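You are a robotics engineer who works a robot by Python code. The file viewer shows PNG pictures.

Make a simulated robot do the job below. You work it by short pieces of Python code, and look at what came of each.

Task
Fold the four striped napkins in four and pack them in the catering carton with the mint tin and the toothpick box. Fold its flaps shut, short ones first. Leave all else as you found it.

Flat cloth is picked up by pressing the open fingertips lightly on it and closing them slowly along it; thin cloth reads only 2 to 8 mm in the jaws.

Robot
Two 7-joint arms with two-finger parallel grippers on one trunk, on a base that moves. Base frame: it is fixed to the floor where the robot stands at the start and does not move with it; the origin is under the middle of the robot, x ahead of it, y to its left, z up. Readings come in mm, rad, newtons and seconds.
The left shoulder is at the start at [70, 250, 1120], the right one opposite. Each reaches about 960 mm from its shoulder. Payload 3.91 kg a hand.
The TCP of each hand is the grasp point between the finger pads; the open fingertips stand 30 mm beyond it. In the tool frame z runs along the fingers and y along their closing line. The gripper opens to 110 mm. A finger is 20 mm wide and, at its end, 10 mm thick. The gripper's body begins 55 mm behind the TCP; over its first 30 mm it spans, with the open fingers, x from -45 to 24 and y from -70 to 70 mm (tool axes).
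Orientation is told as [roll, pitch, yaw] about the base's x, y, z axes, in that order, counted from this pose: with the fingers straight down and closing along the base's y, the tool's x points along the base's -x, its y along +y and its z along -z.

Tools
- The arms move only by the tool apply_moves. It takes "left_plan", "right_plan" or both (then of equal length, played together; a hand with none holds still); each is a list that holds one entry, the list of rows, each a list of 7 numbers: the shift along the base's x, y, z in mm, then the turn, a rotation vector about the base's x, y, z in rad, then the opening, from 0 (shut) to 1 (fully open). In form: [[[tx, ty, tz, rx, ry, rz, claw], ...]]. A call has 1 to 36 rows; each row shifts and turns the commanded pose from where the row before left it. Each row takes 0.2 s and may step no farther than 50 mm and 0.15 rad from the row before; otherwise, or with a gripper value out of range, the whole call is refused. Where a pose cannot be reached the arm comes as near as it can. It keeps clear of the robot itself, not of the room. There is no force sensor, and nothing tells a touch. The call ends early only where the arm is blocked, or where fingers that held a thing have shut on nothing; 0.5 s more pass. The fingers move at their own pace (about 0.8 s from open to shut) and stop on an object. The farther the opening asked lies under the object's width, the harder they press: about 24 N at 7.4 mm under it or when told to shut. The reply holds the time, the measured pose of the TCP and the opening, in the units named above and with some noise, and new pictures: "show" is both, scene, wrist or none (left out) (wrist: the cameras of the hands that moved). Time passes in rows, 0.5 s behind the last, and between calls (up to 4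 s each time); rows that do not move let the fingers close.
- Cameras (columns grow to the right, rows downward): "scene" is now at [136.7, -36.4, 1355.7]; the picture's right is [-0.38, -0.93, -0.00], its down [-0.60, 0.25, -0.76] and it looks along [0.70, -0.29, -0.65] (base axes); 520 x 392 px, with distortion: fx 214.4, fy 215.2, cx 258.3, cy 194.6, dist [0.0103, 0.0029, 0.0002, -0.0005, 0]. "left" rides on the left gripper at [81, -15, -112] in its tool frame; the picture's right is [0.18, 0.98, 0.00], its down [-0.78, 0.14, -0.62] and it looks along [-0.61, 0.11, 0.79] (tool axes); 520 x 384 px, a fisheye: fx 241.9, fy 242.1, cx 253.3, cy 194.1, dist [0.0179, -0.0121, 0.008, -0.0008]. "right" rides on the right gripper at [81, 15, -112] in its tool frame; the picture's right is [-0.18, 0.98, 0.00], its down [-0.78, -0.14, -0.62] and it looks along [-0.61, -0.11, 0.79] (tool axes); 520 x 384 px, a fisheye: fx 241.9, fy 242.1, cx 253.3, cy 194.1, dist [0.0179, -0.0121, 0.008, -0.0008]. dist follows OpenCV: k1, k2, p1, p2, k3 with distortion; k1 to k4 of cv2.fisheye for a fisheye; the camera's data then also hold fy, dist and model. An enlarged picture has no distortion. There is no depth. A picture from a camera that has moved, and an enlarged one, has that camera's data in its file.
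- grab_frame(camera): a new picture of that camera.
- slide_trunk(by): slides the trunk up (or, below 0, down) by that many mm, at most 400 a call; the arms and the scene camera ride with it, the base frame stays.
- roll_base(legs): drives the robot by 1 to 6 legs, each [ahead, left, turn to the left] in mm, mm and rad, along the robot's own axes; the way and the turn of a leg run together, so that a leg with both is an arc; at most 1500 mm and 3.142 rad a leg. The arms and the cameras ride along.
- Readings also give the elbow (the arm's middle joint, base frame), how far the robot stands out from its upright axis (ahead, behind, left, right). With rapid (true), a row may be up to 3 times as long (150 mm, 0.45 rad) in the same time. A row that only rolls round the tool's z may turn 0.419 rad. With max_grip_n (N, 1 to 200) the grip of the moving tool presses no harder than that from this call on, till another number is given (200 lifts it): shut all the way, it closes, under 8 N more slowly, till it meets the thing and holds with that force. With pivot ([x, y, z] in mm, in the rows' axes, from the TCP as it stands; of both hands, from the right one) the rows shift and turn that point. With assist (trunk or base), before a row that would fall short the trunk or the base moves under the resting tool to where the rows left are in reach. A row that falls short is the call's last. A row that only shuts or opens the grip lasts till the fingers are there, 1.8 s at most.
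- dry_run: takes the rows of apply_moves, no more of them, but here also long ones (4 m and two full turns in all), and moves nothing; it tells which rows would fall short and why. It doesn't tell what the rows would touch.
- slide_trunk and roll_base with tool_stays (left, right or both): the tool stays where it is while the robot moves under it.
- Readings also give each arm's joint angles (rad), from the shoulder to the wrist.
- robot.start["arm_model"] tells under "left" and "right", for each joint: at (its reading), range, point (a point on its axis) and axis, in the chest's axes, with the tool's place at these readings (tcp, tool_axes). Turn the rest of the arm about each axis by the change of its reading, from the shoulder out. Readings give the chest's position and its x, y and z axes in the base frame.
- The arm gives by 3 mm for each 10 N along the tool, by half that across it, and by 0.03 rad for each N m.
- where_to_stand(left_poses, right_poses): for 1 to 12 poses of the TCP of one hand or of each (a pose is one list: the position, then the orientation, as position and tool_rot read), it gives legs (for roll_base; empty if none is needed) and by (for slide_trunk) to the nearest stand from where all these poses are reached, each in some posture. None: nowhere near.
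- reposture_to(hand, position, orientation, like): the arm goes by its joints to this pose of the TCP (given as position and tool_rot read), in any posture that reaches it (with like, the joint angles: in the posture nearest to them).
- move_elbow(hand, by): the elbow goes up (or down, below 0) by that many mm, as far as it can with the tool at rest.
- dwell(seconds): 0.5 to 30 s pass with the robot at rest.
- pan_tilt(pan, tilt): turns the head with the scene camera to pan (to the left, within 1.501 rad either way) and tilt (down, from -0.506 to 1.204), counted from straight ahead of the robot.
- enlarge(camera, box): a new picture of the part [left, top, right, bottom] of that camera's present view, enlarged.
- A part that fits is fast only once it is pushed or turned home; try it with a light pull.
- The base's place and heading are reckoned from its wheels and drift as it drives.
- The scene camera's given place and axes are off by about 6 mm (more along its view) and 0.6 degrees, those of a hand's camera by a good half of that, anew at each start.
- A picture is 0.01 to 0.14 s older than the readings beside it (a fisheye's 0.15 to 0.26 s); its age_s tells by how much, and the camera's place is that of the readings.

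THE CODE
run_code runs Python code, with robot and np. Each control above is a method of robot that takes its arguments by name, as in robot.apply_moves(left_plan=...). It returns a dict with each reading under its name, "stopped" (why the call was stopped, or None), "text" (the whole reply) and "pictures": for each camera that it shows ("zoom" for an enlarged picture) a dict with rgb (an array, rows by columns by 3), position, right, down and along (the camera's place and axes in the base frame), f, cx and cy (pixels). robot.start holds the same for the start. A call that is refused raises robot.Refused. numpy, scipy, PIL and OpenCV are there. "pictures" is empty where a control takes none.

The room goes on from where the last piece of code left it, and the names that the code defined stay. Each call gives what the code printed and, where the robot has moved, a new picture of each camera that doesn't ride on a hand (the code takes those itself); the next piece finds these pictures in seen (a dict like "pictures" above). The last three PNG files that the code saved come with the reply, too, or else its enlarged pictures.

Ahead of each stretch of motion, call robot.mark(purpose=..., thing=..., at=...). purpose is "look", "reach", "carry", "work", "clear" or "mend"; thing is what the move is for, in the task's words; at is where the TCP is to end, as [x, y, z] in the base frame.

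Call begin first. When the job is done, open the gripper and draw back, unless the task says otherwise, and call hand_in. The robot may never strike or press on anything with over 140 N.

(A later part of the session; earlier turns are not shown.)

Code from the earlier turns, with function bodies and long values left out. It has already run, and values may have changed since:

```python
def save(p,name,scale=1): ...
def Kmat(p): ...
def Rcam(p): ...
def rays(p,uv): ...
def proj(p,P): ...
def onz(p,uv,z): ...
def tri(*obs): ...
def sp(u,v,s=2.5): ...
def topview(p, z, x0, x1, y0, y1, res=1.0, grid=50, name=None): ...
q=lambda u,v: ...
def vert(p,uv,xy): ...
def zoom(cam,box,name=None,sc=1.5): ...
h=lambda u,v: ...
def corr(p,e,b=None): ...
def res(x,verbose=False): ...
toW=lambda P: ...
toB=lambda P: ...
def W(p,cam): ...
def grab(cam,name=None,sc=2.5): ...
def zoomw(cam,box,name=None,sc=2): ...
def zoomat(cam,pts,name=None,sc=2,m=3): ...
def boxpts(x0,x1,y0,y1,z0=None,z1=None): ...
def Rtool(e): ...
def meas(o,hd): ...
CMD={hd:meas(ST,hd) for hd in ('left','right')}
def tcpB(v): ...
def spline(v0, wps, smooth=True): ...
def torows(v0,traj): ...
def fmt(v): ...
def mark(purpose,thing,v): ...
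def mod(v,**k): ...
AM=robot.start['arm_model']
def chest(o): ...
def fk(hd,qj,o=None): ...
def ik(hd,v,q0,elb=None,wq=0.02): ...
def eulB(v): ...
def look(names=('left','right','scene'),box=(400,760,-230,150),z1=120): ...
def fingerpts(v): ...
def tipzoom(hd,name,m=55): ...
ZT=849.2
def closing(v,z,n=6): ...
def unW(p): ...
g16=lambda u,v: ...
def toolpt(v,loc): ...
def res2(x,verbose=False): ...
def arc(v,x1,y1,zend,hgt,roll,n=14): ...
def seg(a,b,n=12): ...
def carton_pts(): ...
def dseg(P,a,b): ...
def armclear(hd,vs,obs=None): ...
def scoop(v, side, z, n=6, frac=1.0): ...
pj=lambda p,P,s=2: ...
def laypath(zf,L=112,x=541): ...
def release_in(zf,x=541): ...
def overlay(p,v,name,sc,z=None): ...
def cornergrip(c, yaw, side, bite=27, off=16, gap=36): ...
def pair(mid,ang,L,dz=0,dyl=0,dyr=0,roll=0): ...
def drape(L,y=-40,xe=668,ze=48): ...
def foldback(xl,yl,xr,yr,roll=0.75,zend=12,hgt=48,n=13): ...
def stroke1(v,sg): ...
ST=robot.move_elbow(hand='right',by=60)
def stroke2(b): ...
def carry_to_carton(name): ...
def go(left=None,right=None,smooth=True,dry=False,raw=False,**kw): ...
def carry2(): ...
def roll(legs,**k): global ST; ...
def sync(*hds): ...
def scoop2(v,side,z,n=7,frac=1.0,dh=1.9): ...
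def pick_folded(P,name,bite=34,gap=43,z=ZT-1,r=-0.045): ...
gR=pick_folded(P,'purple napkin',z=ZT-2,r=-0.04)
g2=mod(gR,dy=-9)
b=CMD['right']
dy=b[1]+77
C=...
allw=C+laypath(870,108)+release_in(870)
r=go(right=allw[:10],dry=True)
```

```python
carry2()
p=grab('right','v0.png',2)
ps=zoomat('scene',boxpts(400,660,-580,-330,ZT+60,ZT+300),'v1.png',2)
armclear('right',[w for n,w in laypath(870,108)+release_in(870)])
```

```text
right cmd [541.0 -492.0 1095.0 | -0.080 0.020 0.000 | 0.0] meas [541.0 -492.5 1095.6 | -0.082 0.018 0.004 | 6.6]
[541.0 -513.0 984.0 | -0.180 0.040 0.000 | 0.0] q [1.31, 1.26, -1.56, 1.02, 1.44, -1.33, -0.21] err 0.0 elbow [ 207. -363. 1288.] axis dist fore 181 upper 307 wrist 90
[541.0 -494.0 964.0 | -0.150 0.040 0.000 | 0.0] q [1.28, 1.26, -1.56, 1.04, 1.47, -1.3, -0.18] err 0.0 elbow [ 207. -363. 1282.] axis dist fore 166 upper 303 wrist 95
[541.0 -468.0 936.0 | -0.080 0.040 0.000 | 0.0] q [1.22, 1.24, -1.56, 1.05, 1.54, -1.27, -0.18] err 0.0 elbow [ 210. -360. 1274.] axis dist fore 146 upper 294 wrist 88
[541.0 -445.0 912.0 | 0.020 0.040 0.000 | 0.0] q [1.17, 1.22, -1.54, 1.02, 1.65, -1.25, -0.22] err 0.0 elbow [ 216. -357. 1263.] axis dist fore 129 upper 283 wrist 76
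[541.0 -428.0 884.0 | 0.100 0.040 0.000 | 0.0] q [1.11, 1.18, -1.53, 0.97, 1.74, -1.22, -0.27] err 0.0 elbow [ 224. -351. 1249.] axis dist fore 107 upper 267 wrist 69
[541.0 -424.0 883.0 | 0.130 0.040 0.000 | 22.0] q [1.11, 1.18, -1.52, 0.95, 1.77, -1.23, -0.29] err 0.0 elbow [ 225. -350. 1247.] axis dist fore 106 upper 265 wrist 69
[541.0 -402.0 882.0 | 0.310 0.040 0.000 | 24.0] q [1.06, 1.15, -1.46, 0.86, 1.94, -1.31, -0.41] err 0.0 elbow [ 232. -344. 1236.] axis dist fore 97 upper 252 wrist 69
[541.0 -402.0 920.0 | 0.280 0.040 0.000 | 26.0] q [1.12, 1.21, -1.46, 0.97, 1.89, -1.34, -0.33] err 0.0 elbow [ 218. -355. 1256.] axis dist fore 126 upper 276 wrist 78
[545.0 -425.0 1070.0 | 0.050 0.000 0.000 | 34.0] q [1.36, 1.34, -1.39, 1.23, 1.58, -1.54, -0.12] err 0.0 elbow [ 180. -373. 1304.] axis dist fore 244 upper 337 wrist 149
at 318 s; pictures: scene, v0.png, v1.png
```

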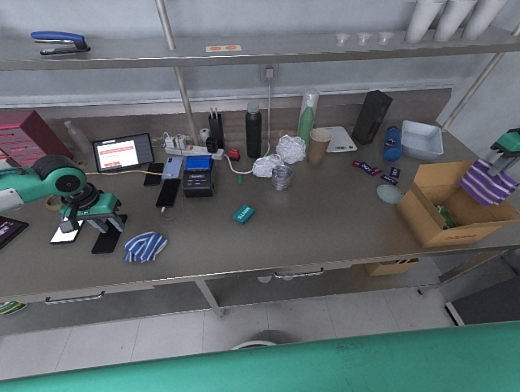

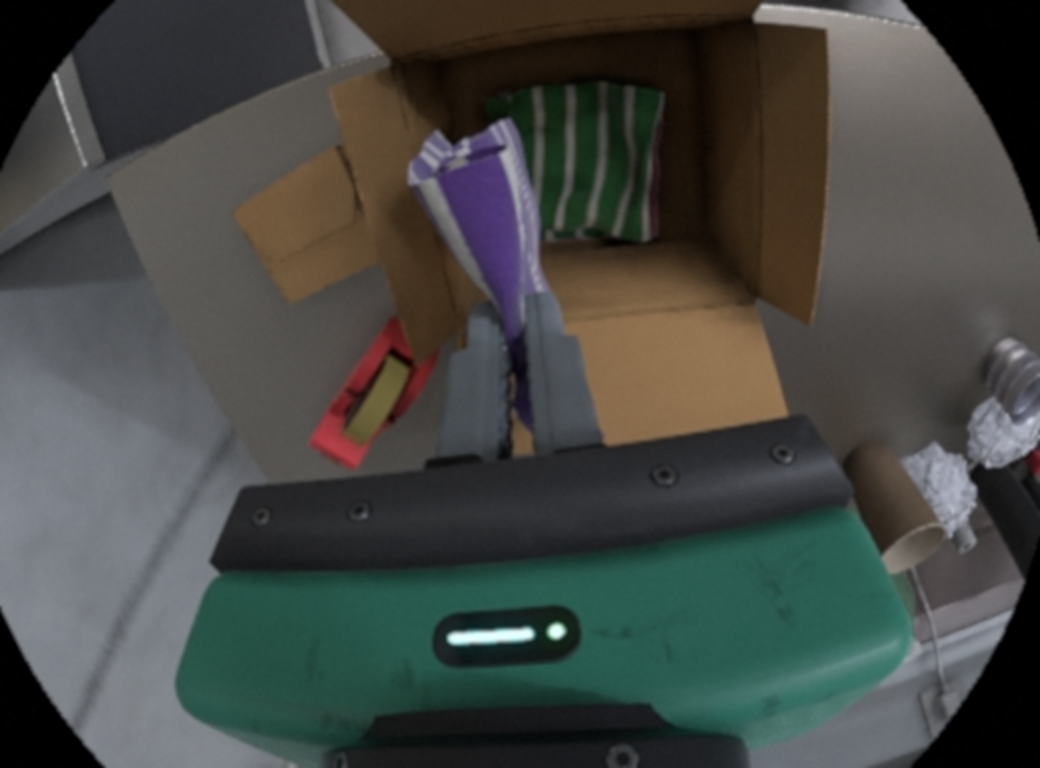

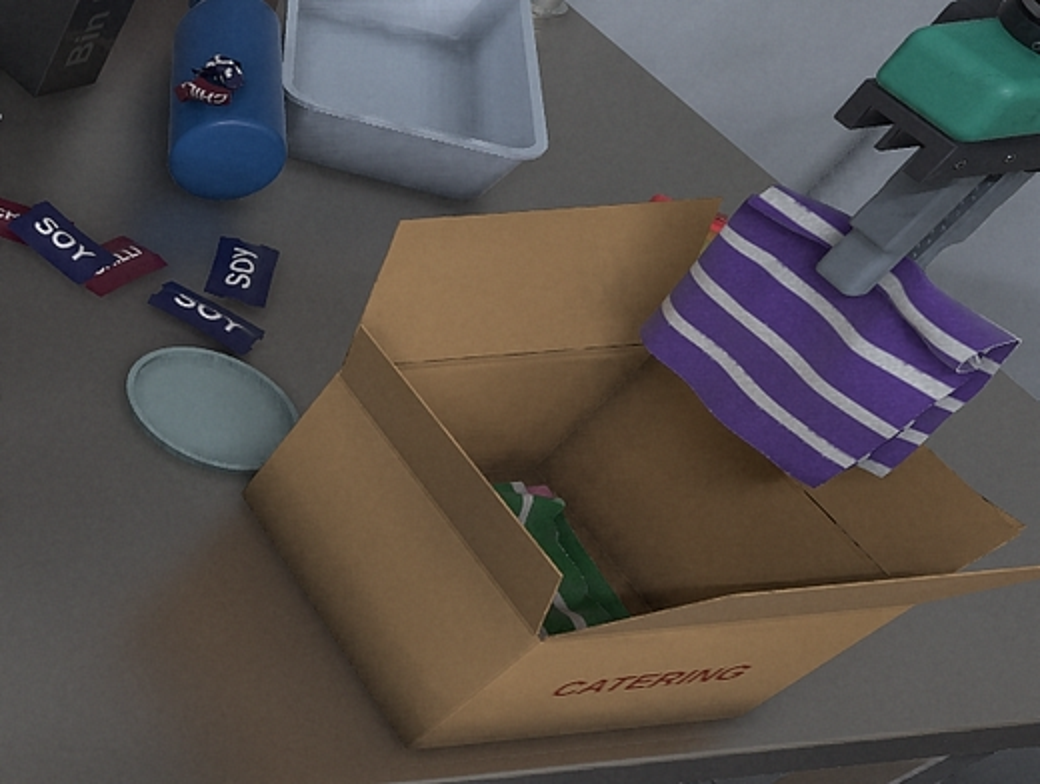

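```python
Lp=laypath(869,106); Lp[0]=(4,Lp[0][1])
go(right=Lp)
p=grab('right','v0.png',2)
print(ST['right_elbow'] if 'right_elbow' in ST else [k for k in ST])
```

```text
right cmd [541.0 -428.0 883.0 | 0.100 0.040 0.000 | 0.0] meas [541.0 -427.8 884.0 | 0.094 0.037 0.001 | 6.6]
[348.0, -657.0, 1251.8]
at 321 s; pictures: scene, v0.png
```

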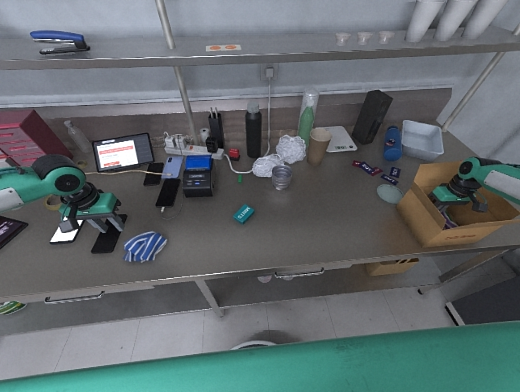

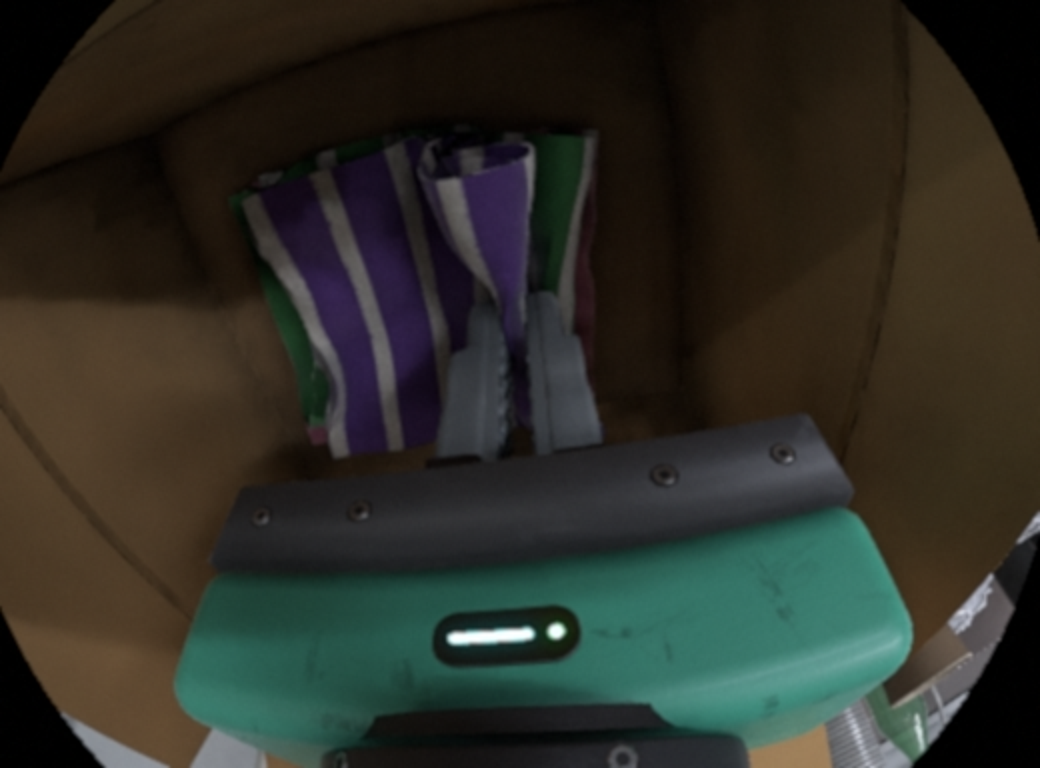

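```python
R_=release_in(869)
mark('clear','purple napkin',R_[-1][1])
go(right=R_)
p=grab('right','v0.png',2)
pl=grab('left','v1.png',2)
ps=zoomat('scene',boxpts(440,660,500,740,ZT,ZT+30),'v2.png',2)
```

```text
right cmd [545.0 -425.0 1069.0 | 0.050 0.000 0.000 | 34.0] meas [544.6 -425.1 1070.9 | 0.044 0.000 0.003 | 33.7]
at 324 s; pictures: scene, v0.png, v1.png, v2.png
```

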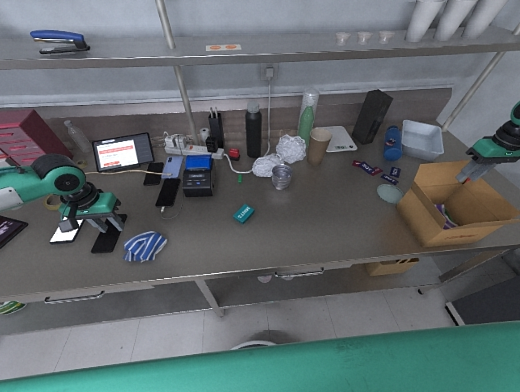

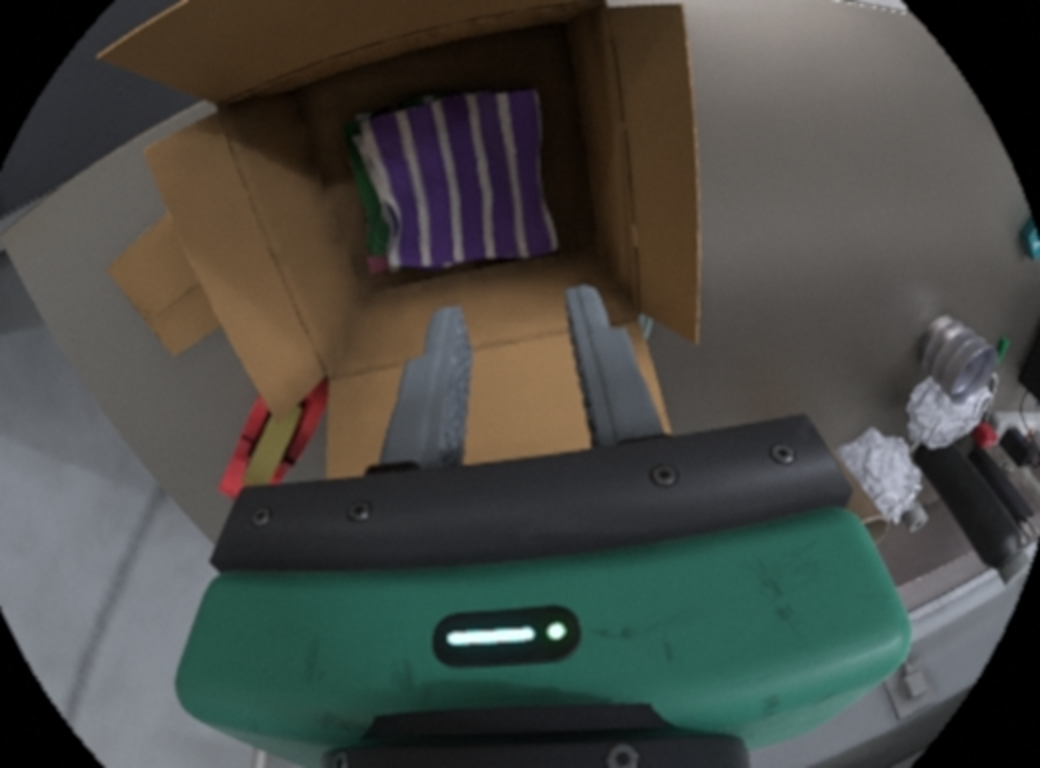

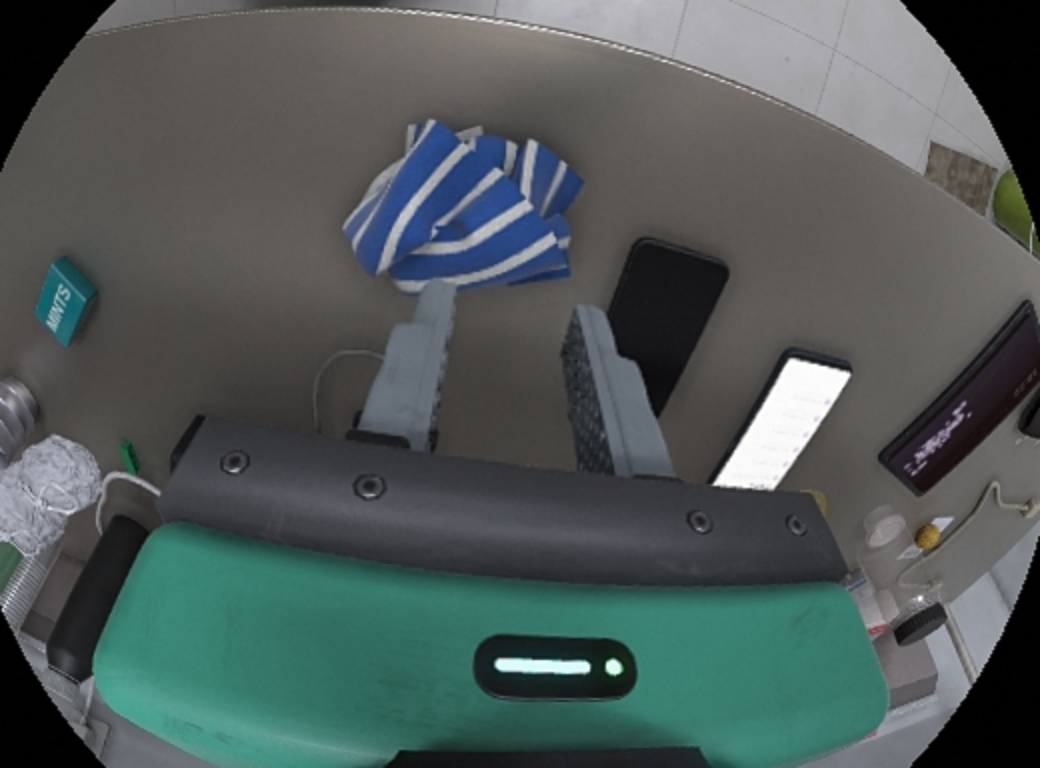

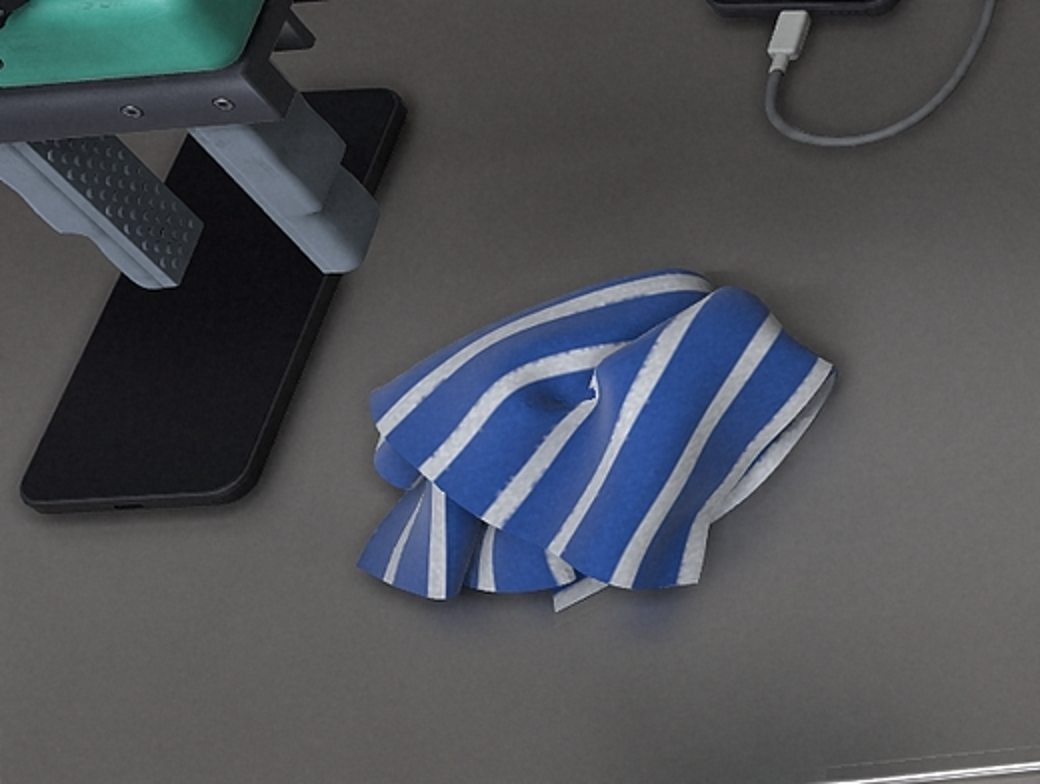

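```python
B3=zoomw('left',[165,45,305,160],'v0.png',2)
B4=zoomw('left',[235,75,305,155],'v1.png',2)
B5=zoomat('scene',boxpts(490,590,630,710,ZT,ZT+30),'v2.png',2)
BS=ps
print(B3['rgb'].shape,B4['rgb'].shape,B5['rgb'].shape, B5['position'], B3['position'])
```

```text
(520, 520, 3) (520, 520, 3) (392, 520, 3) [ 135.6  250.2 1546.5] [ 432.6  623.2 1138.7]
at 324 s; pictures: v0.png, v1.png, v2.png
```

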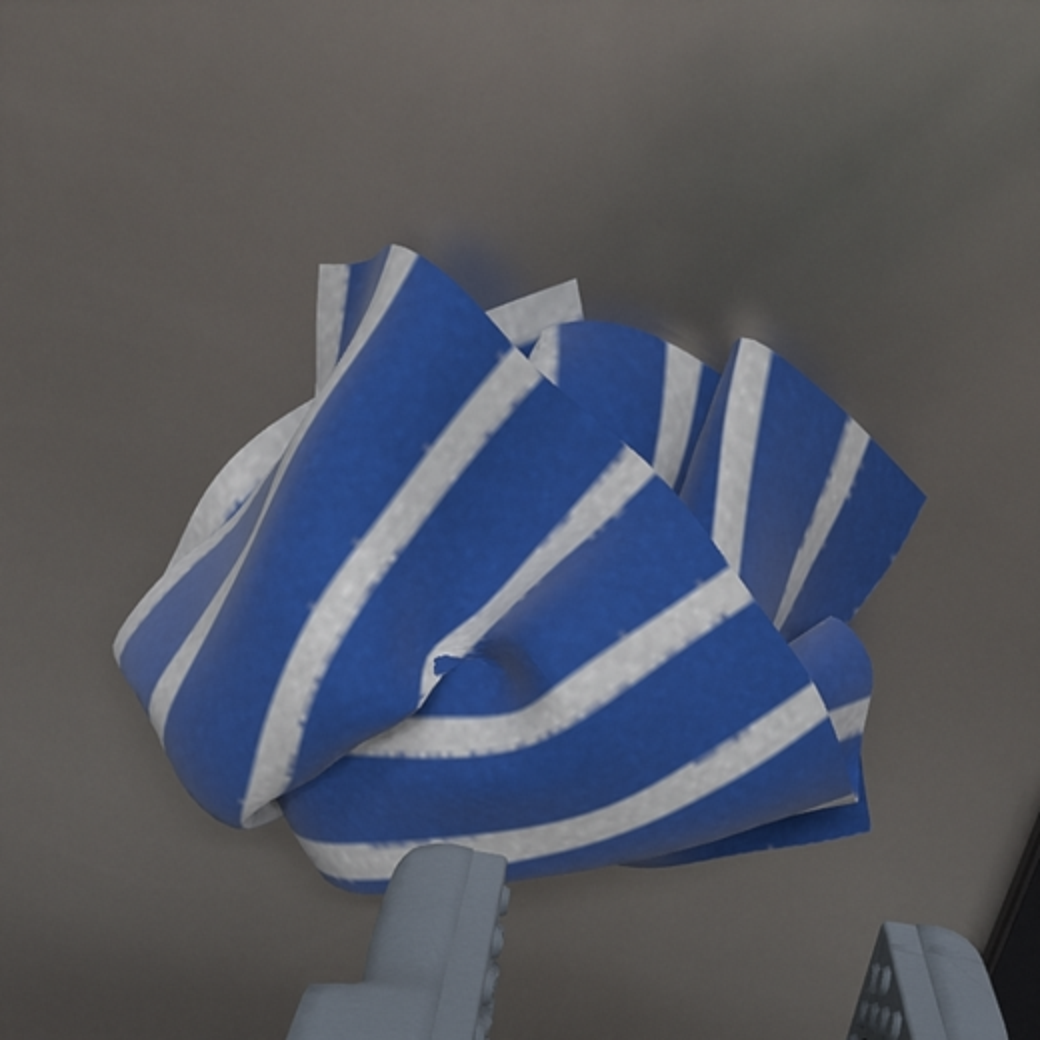

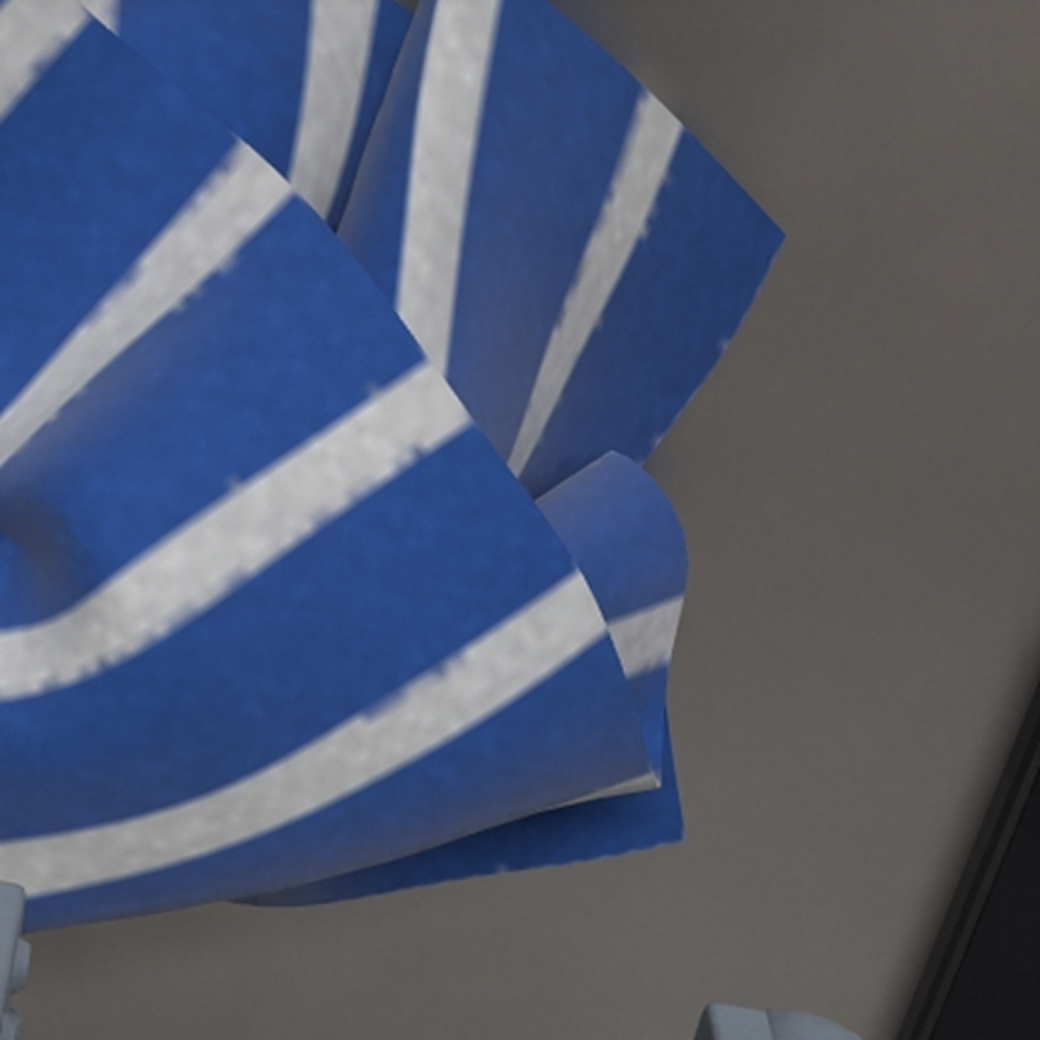

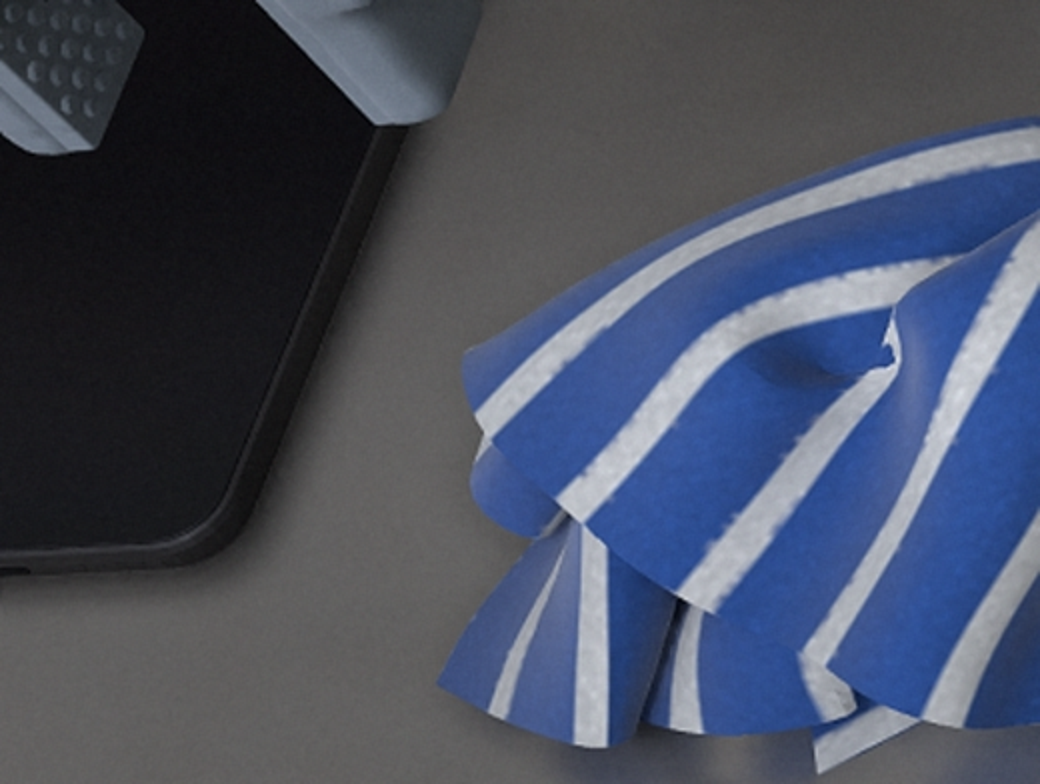

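```python
pts={'A':((320,265),(697,585)),'C':((577,280),(555,611)),'D':((926,497),(358,566)),'st5':((632,455),(492,524)),'st6':((742,587),(427,476)),'st7':((820,700),(381,430)),'st3':((405,252),(622,587)),'Dst2':((755,342),(436,598)),'Dst1':((858,424),(388,582)),'dimple':((440,665),(592,385)),'farR':((114,648),(833,366))}
for k,(a,b) in pts.items():
    print(k,tri((B3,h(*a)),(BS,h(*b))), onz(B3,[h(*a)],ZT+1)[0], onz(BS,[h(*b)],ZT+1)[0])
print('Bc',onz(B3,[h(870,830),h(860,760),h(620,865)],ZT+1))
print('phone',onz(BS,[h(240,505),h(408,105),h(25,505)],ZT+2))
print('cable',onz(BS,[h(835,143),h(770,105),h(950,85)],ZT+2))
topview(B3,460,640,520,720,ZT+2,'v0.png') if False else None
print({k:ST[k] for k in ST if k not in ('text','pictures')})
```

```text
A (array([473.9, 570.6, 853.1]), [0.6, 0.6]) [474.8 569.8 850.2] [474.7 572.2 850.2]
C (array([468.5, 611.9, 854.4]), [0.3, 0.3]) [469.2 611.6 850.2] [470.2 614.3 850.2]
D (array([489.7, 677.1, 854.2]), [0.6, 0.6]) [491.  677.5 850.2] [491.2 679.9 850.2]
st5 (array([487. , 625.1, 879.4]), [0.6, 0.6]) [493.7 624.9 850.2] [501.7 641.7 850.2]
st6 (array([501.7, 645.8, 885.7]), [0.6, 0.6]) [512.1 648.6 850.2] [520.8 667.3 850.2]
st7 (array([516. , 661.7, 890.5]), [0.3, 0.3]) [529.9 667.8 850.2] [539.  687.1 850.2]
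st3 (array([467.7, 586.1, 868.6]), [0.4, 0.4]) [470.4 583.4 850.2] [476.3 595.4 850.2]
Dst2 (array([469.7, 641.5, 868.3]), [0.6, 0.6]) [472.7 642.4 850.2] [478.  652.3 850.2]
Dst1 (array([479.2, 661.2, 862.3]), [0.5, 0.5]) [481.7 662.6 850.2] [484.8 668.8 850.2]
dimple (array([522. , 599. , 894.1]), [1.2, 1.2]) [536.7 595.1 850.2] [549.4 622.2 850.2]
farR (array([540.2, 537.9, 864. ]), [0.6, 0.6]) [544.9 533.9 850.2] [549.1 543.7 850.2]
Bc [[554.  684.3 850.2]
 [540.1 678.5 850.2]
 [571.1 635.5 850.2]]
phone [[515.5 723.3 851.2]
 [671.6 716.6 851.2]
 [522.  791.9 851.2]]
cable [[640.  558.8 851.2]
 [659.2 585.4 851.2]
 [662.1 521.5 851.2]]
{'stopped': None, 'time': 323.6, 'left_position': [515.2, 363.7, 1030.0], 'left_tool_rot': [-0.007, 0.001, 0.122], 'left_finger_gap': 36.6, 'left_joint angles': [1.593, 1.194, -1.866, 1.957, 1.477, -1.307, 0.773], 'left_elbow': [216.0, 566.0, 1318.1], 'right_position': [680.5, -688.3, 1100.9], 'right_tool_rot': [0.044, 0.0, 0.126], 'right_finger_gap': 33.7, 'right_joint angles': [1.414, 1.353, -1.443, 1.251, 1.59, -1.538, -0.108], 'right_elbow': [307.0, -683.1, 1305.9], "right joints allow a turn about the tool's z of": [2.967, -2.793], 'trunk travel left (down, up)': [-755.0, 185.0], 'robot x, y, heading': [58.1, -73.4, 0.121], 'stands out': [590.0, 290.0, 690.0, 750.0], 'chest position': [61.0, -72.6, 1319.8], 'chest axes': [[0.9927, 0.1207, -0.003], [-0.1207, 0.9927, 0.0005], [0.0031, -0.0001, 1.0]], 'head pan, tilt': [-0.098, 0.85]}
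at 324 s; pictures: none, as the robot has not moved
```

```python
topview(B3,ZT+3,440,620,510,730,4.5,20,'v0.png')
topview(BS,ZT+3,440,620,510,730,4.5,20,'v1.png')
zoomw('scene',[0,180,260,392],'v2.png',2)
```

```text
at 324 s; pictures: v0.png, v1.png, v2.png
```

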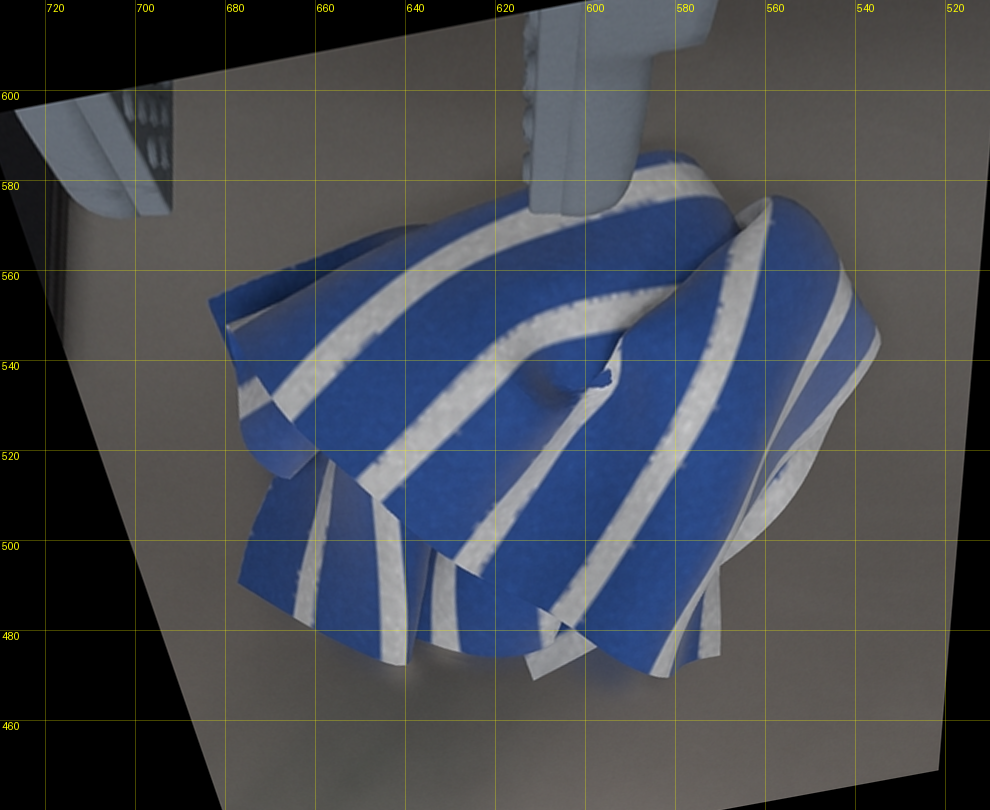

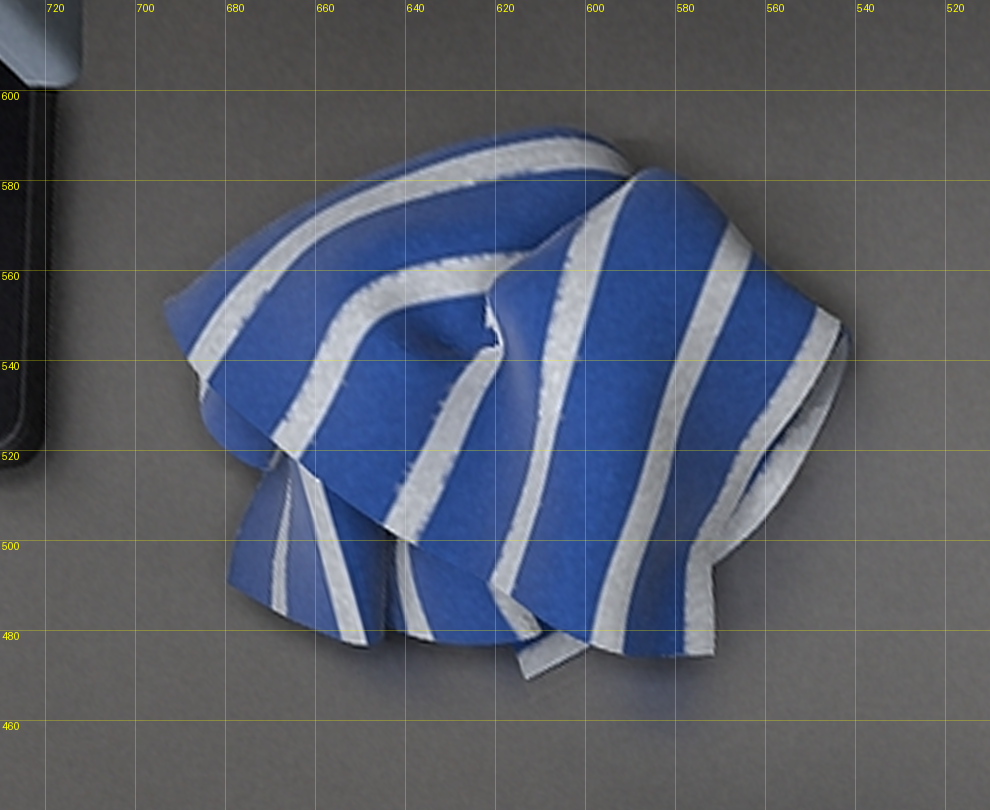

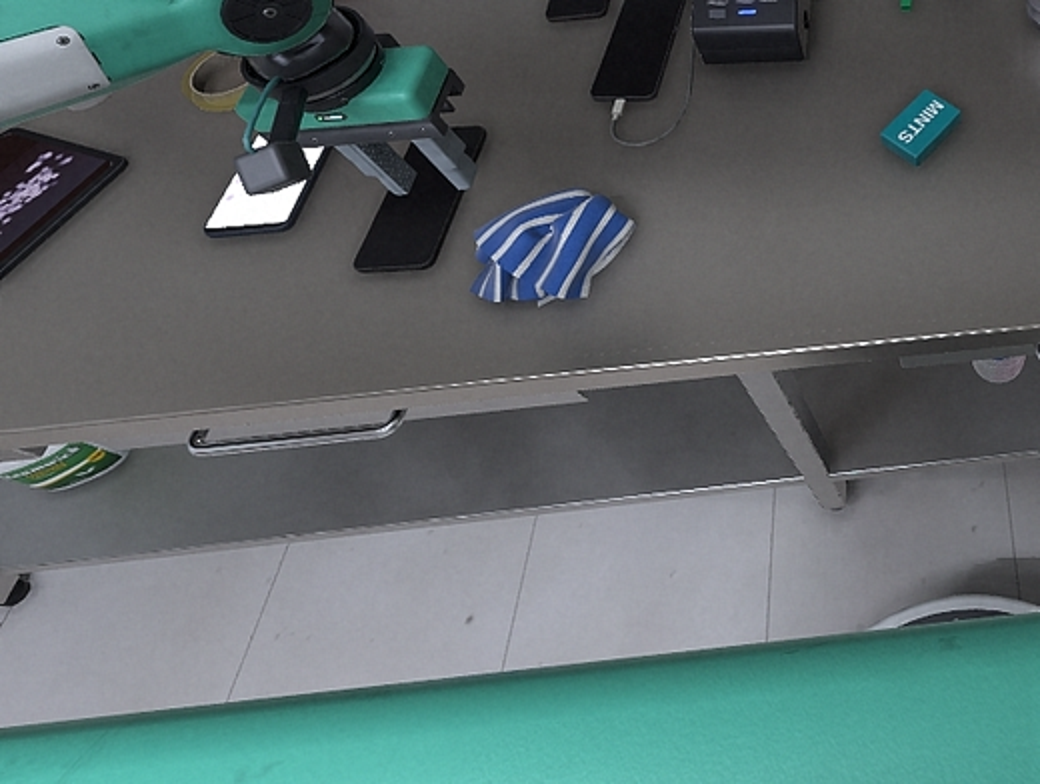

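```python
def chk(hd,vs,dy=0,q0=None):
    qj=np.array(ST[hd+'_joint angles']) if q0 is None else q0
    for v in vs:
        v=np.array(v,float); w=v.copy(); w[1]-=dy
        qj,er,e=ik(hd,w,qj); e=e+[0,dy,0]
        print(hd,fmt(v),qj.round(2).tolist(),'err',er,'elbow',e.round())
    return qj
print(np.array(AM['right']['range']).round(2).tolist()); print(np.array(AM['left']['range']).round(2).tolist())
gA=cornergrip((474,570),2.0,+1,bite=25,off=5,gap=36); print(fmt(gA))
chk('right',[[545,-100,1069,0,0,0,34],[520,200,1030,0,0,0.7,34],[490,450,960,0,0,1.4,34],mod(gA,z=ZT+50),gA,mod(gA,x=430,y=490,z=ZT+50)],150)
chk('left',[[520,760,1000,0,0,-0.8,34],[540,720,960,0,0,-1.6,34],[545,690,900,0,0,-2.2,34],[545,680,ZT,0,0,-2.2,34],[545,680,ZT,0,0,-2.6,34],[545,680,ZT,0,0,-2.9,34]],150)
T1=zoomat('scene',boxpts(570,690,210,330,ZT,ZT+25),'v0.png',2)
```

```text
[[-1.15, 2.97], [-0.4, 2.57], [-2.57, 2.57], [0.03, 2.51], [-2.86, 2.86], [-2.01, 2.01], [-3.0, 3.0]]
[[-1.15, 2.97], [-0.4, 2.57], [-2.57, 2.57], [0.03, 2.51], [-2.86, 2.86], [-2.01, 2.01], [-3.0, 3.0]]
[478.3 577.5 847.0 | -0.020 0.000 2.000 | 36.0]
right [545.0 -100.0 1069.0 | 0.000 0.000 0.000 | 34.0] [1.41, 1.3, -1.45, 1.69, 1.53, -1.54, 0.38] err 0.0 elbow [ 194. -218. 1303.]
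right [520.0 200.0 1030.0 | 0.000 0.000 0.700 | 34.0] [1.38, 0.85, -1.52, 1.98, 1.41, -1.53, 0.43] err 0.0 elbow [ 344. -126. 1268.]
right [490.0 450.0 960.0 | 0.000 0.000 1.400 | 34.0] [1.31, 0.25, -1.65, 1.74, 1.3, -1.48, 0.12] err 0.0 elbow [ 451.   84. 1219.]
right [478.3 577.5 899.2 | -0.020 0.000 2.000 | 36.0] [1.26, -0.08, -1.75, 1.42, 1.26, -1.37, -0.44] err 0.0 elbow [ 448.  214. 1195.]
right [478.3 577.5 847.0 | -0.020 0.000 2.000 | 36.0] [1.19, -0.1, -1.8, 1.33, 1.21, -1.3, -0.48] err 0.0 elbow [ 437.  221. 1168.]
right [430.0 490.0 899.2 | -0.020 0.000 2.000 | 36.0] [1.26, 0.14, -1.79, 1.76, 1.2, -1.37, -0.31] err 0.0 elbow [ 450.  127. 1196.]
left [520.0 760.0 1000.0 | 0.000 0.000 -0.800 | 34.0] [1.6, 1.11, -1.88, 1.94, 1.48, -1.3, 0.04] err 0.0 elbow [ 267. 1012. 1319.]
left [540.0 720.0 960.0 | 0.000 0.000 -1.600 | 34.0] [1.55, 0.98, -1.92, 1.87, 1.45, -1.23, -0.69] err 0.0 elbow [ 312.  983. 1307.]
left [545.0 690.0 900.0 | 0.000 0.000 -2.200 | 34.0] [1.47, 0.87, -1.97, 1.79, 1.39, -1.12, -1.22] err 0.0 elbow [ 344.  955. 1284.]
left [545.0 680.0 849.2 | 0.000 0.000 -2.200 | 34.0] [1.39, 0.8, -1.99, 1.71, 1.34, -1.05, -1.2] err 0.0 elbow [ 357.  937. 1258.]
left [545.0 680.0 849.2 | 0.000 0.000 -2.600 | 34.0] [1.41, 0.8, -2.02, 1.71, 1.35, -1.03, -1.59] err 0.0 elbow [ 360.  936. 1263.]
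left [545.0 680.0 849.2 | 0.000 0.000 -2.900 | 34.0] [1.42, 0.79, -2.04, 1.71, 1.36, -1.02, -1.89] err 0.0 elbow [ 362.  934. 1267.]
at 324 s; pictures: v0.png
```

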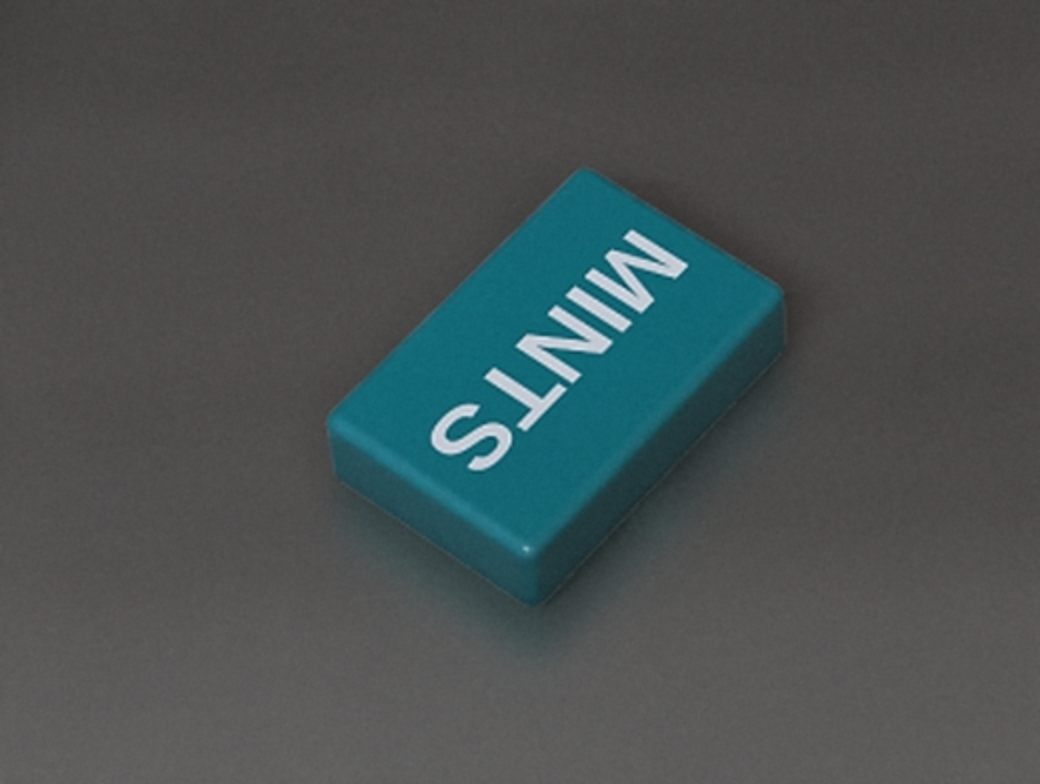

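```python
TIN=dict(bot=onz(T1,[h(333,478),h(537,608),h(787,343)],ZT),top=onz(T1,[h(326,420),h(528,552),h(783,290),h(585,165)],ZT+22)); print(TIN)
mark('reach','blue napkin',gA)
roll([[0,150,0]])
hv=mod(gA,z=ZT+62)
go(right=[(4,[535,-100,1060,0,0,0.2,34]),(6,[515,200,1030,0,0,0.9,35]),(6,[490,460,975,0,0,1.65,36]),(5,hv)],
   left=[(10,[540,790,1000,0,0,-1.0,36]),(11,[590,790,975,0,0,-2.2,36])])
p=grab('right'); overlay(p,gA,'v0.png',2,ZT+2)
t=tipzoom('right','v1.png',75); overlay(t,gA,'v1.png',2,ZT+2)
pl=grab('left','v2.png',2)
```

```text
{'bot': array([[618.2, 303.4, 849.2],
       [586.5, 267.3, 849.2],
       [640.9, 217.6, 849.2]]), 'top': array([[615.7, 302.7, 871.2],
       [584. , 267.8, 871.2],
       [637. , 218.3, 871.2],
       [669.7, 253.1, 871.2]])}
left [509.7 787.8 1000.1 | 0.000 0.000 -0.000 | 38.0] [509.3 785.5 1000.1 | -0.007 0.001 -0.001 | 36.6]
right [545.7 -276.8 1068.4 | 0.052 0.000 -0.000 | 34.0] [545.3 -276.9 1070.3 | 0.046 0.000 0.003 | 33.7]
[40.5, 71.5, 0.12] [  2.6 406.1   0. ] None
left cmd [590.0 790.0 975.0 | 0.000 0.000 -2.200 | 36.0] meas [590.0 789.1 974.6 | -0.009 -0.004 -2.202 | 36.6]
right cmd [478.3 577.5 911.2 | -0.020 0.000 2.000 | 36.0] meas [478.3 578.2 913.6 | -0.026 -0.002 1.999 | 36.6]
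at 330 s; pictures: scene, v0.png, v1.png, v2.png
```

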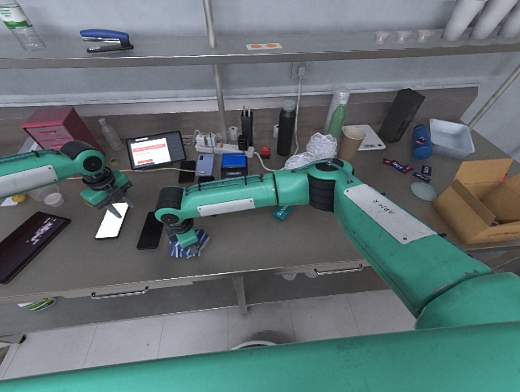

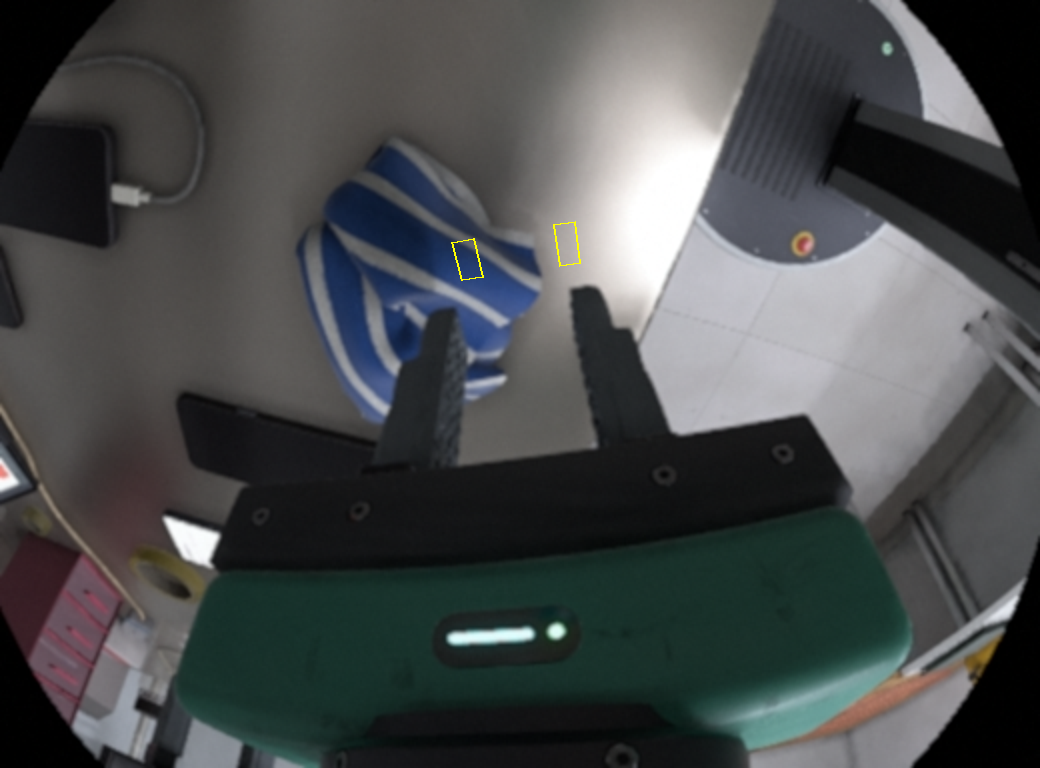

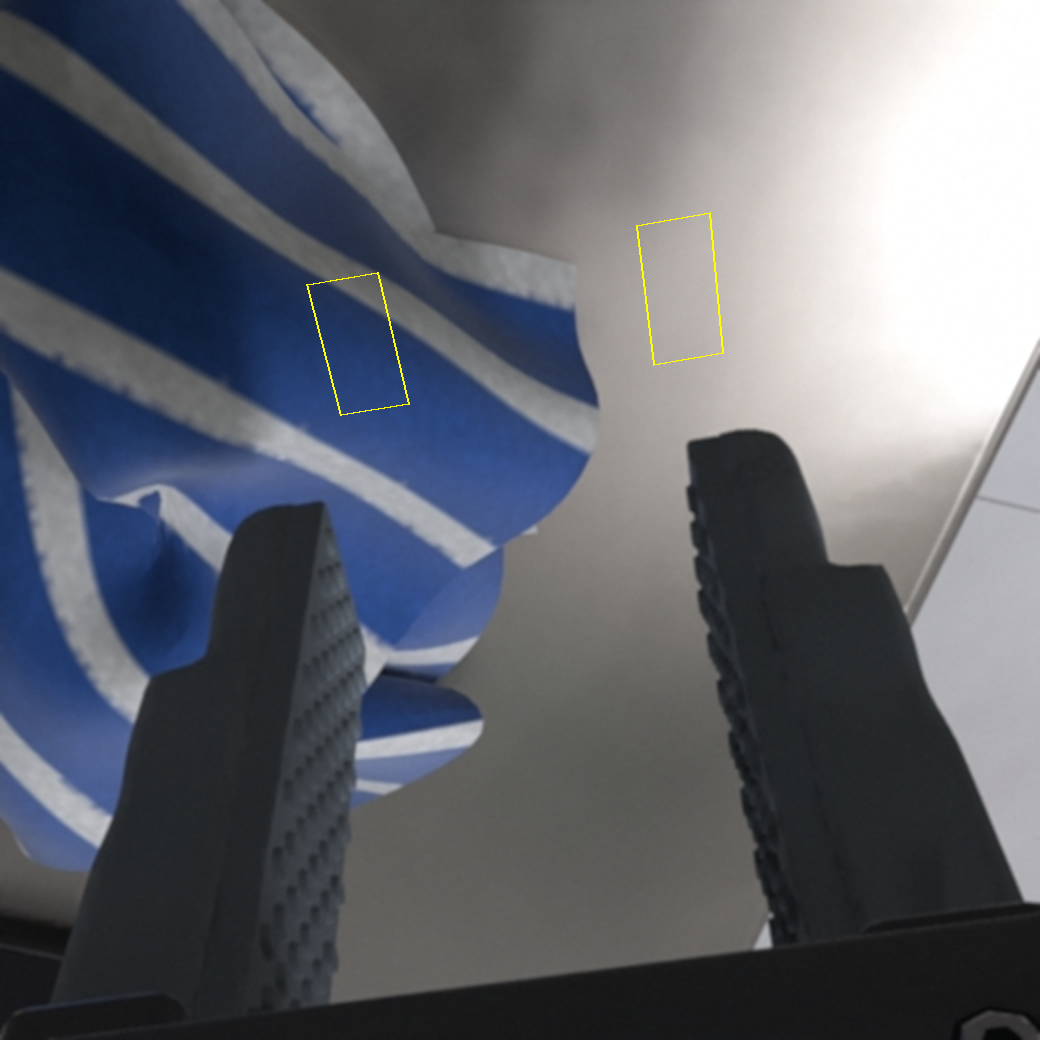

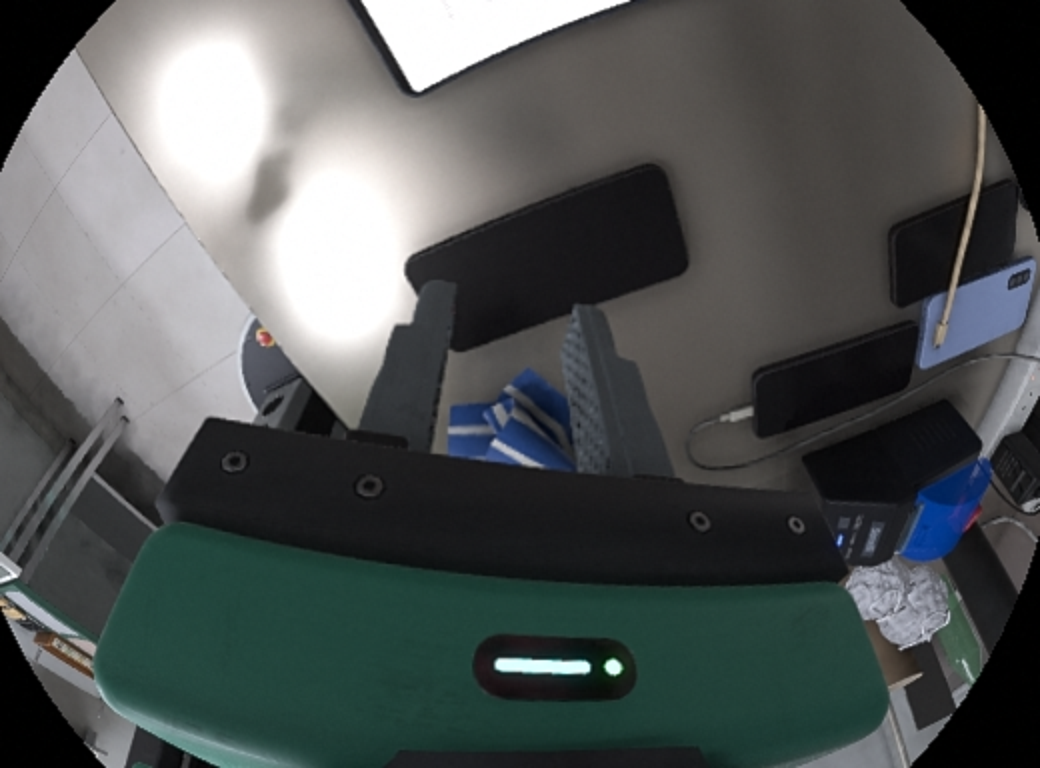

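```python
print(onz(t,[h(577,265)],ZT+3),onz(t,[h(437,233),h(380,130),h(535,532)],ZT+1.5))
L1=zoomw('left',[215,170,300,245],'v0.png',2)
R1=zoomw('right',[215,85,290,160],'v1.png',2)
topview(t,ZT+2,450,540,530,620,10,10,'v2.png')
```

```text
[[472.5 567.6 852.2]] [[492.  568.7 850.7]
 [502.3 557.4 850.7]
 [466.9 610.1 850.7]]
at 330 s; pictures: v0.png, v1.png, v2.png
```

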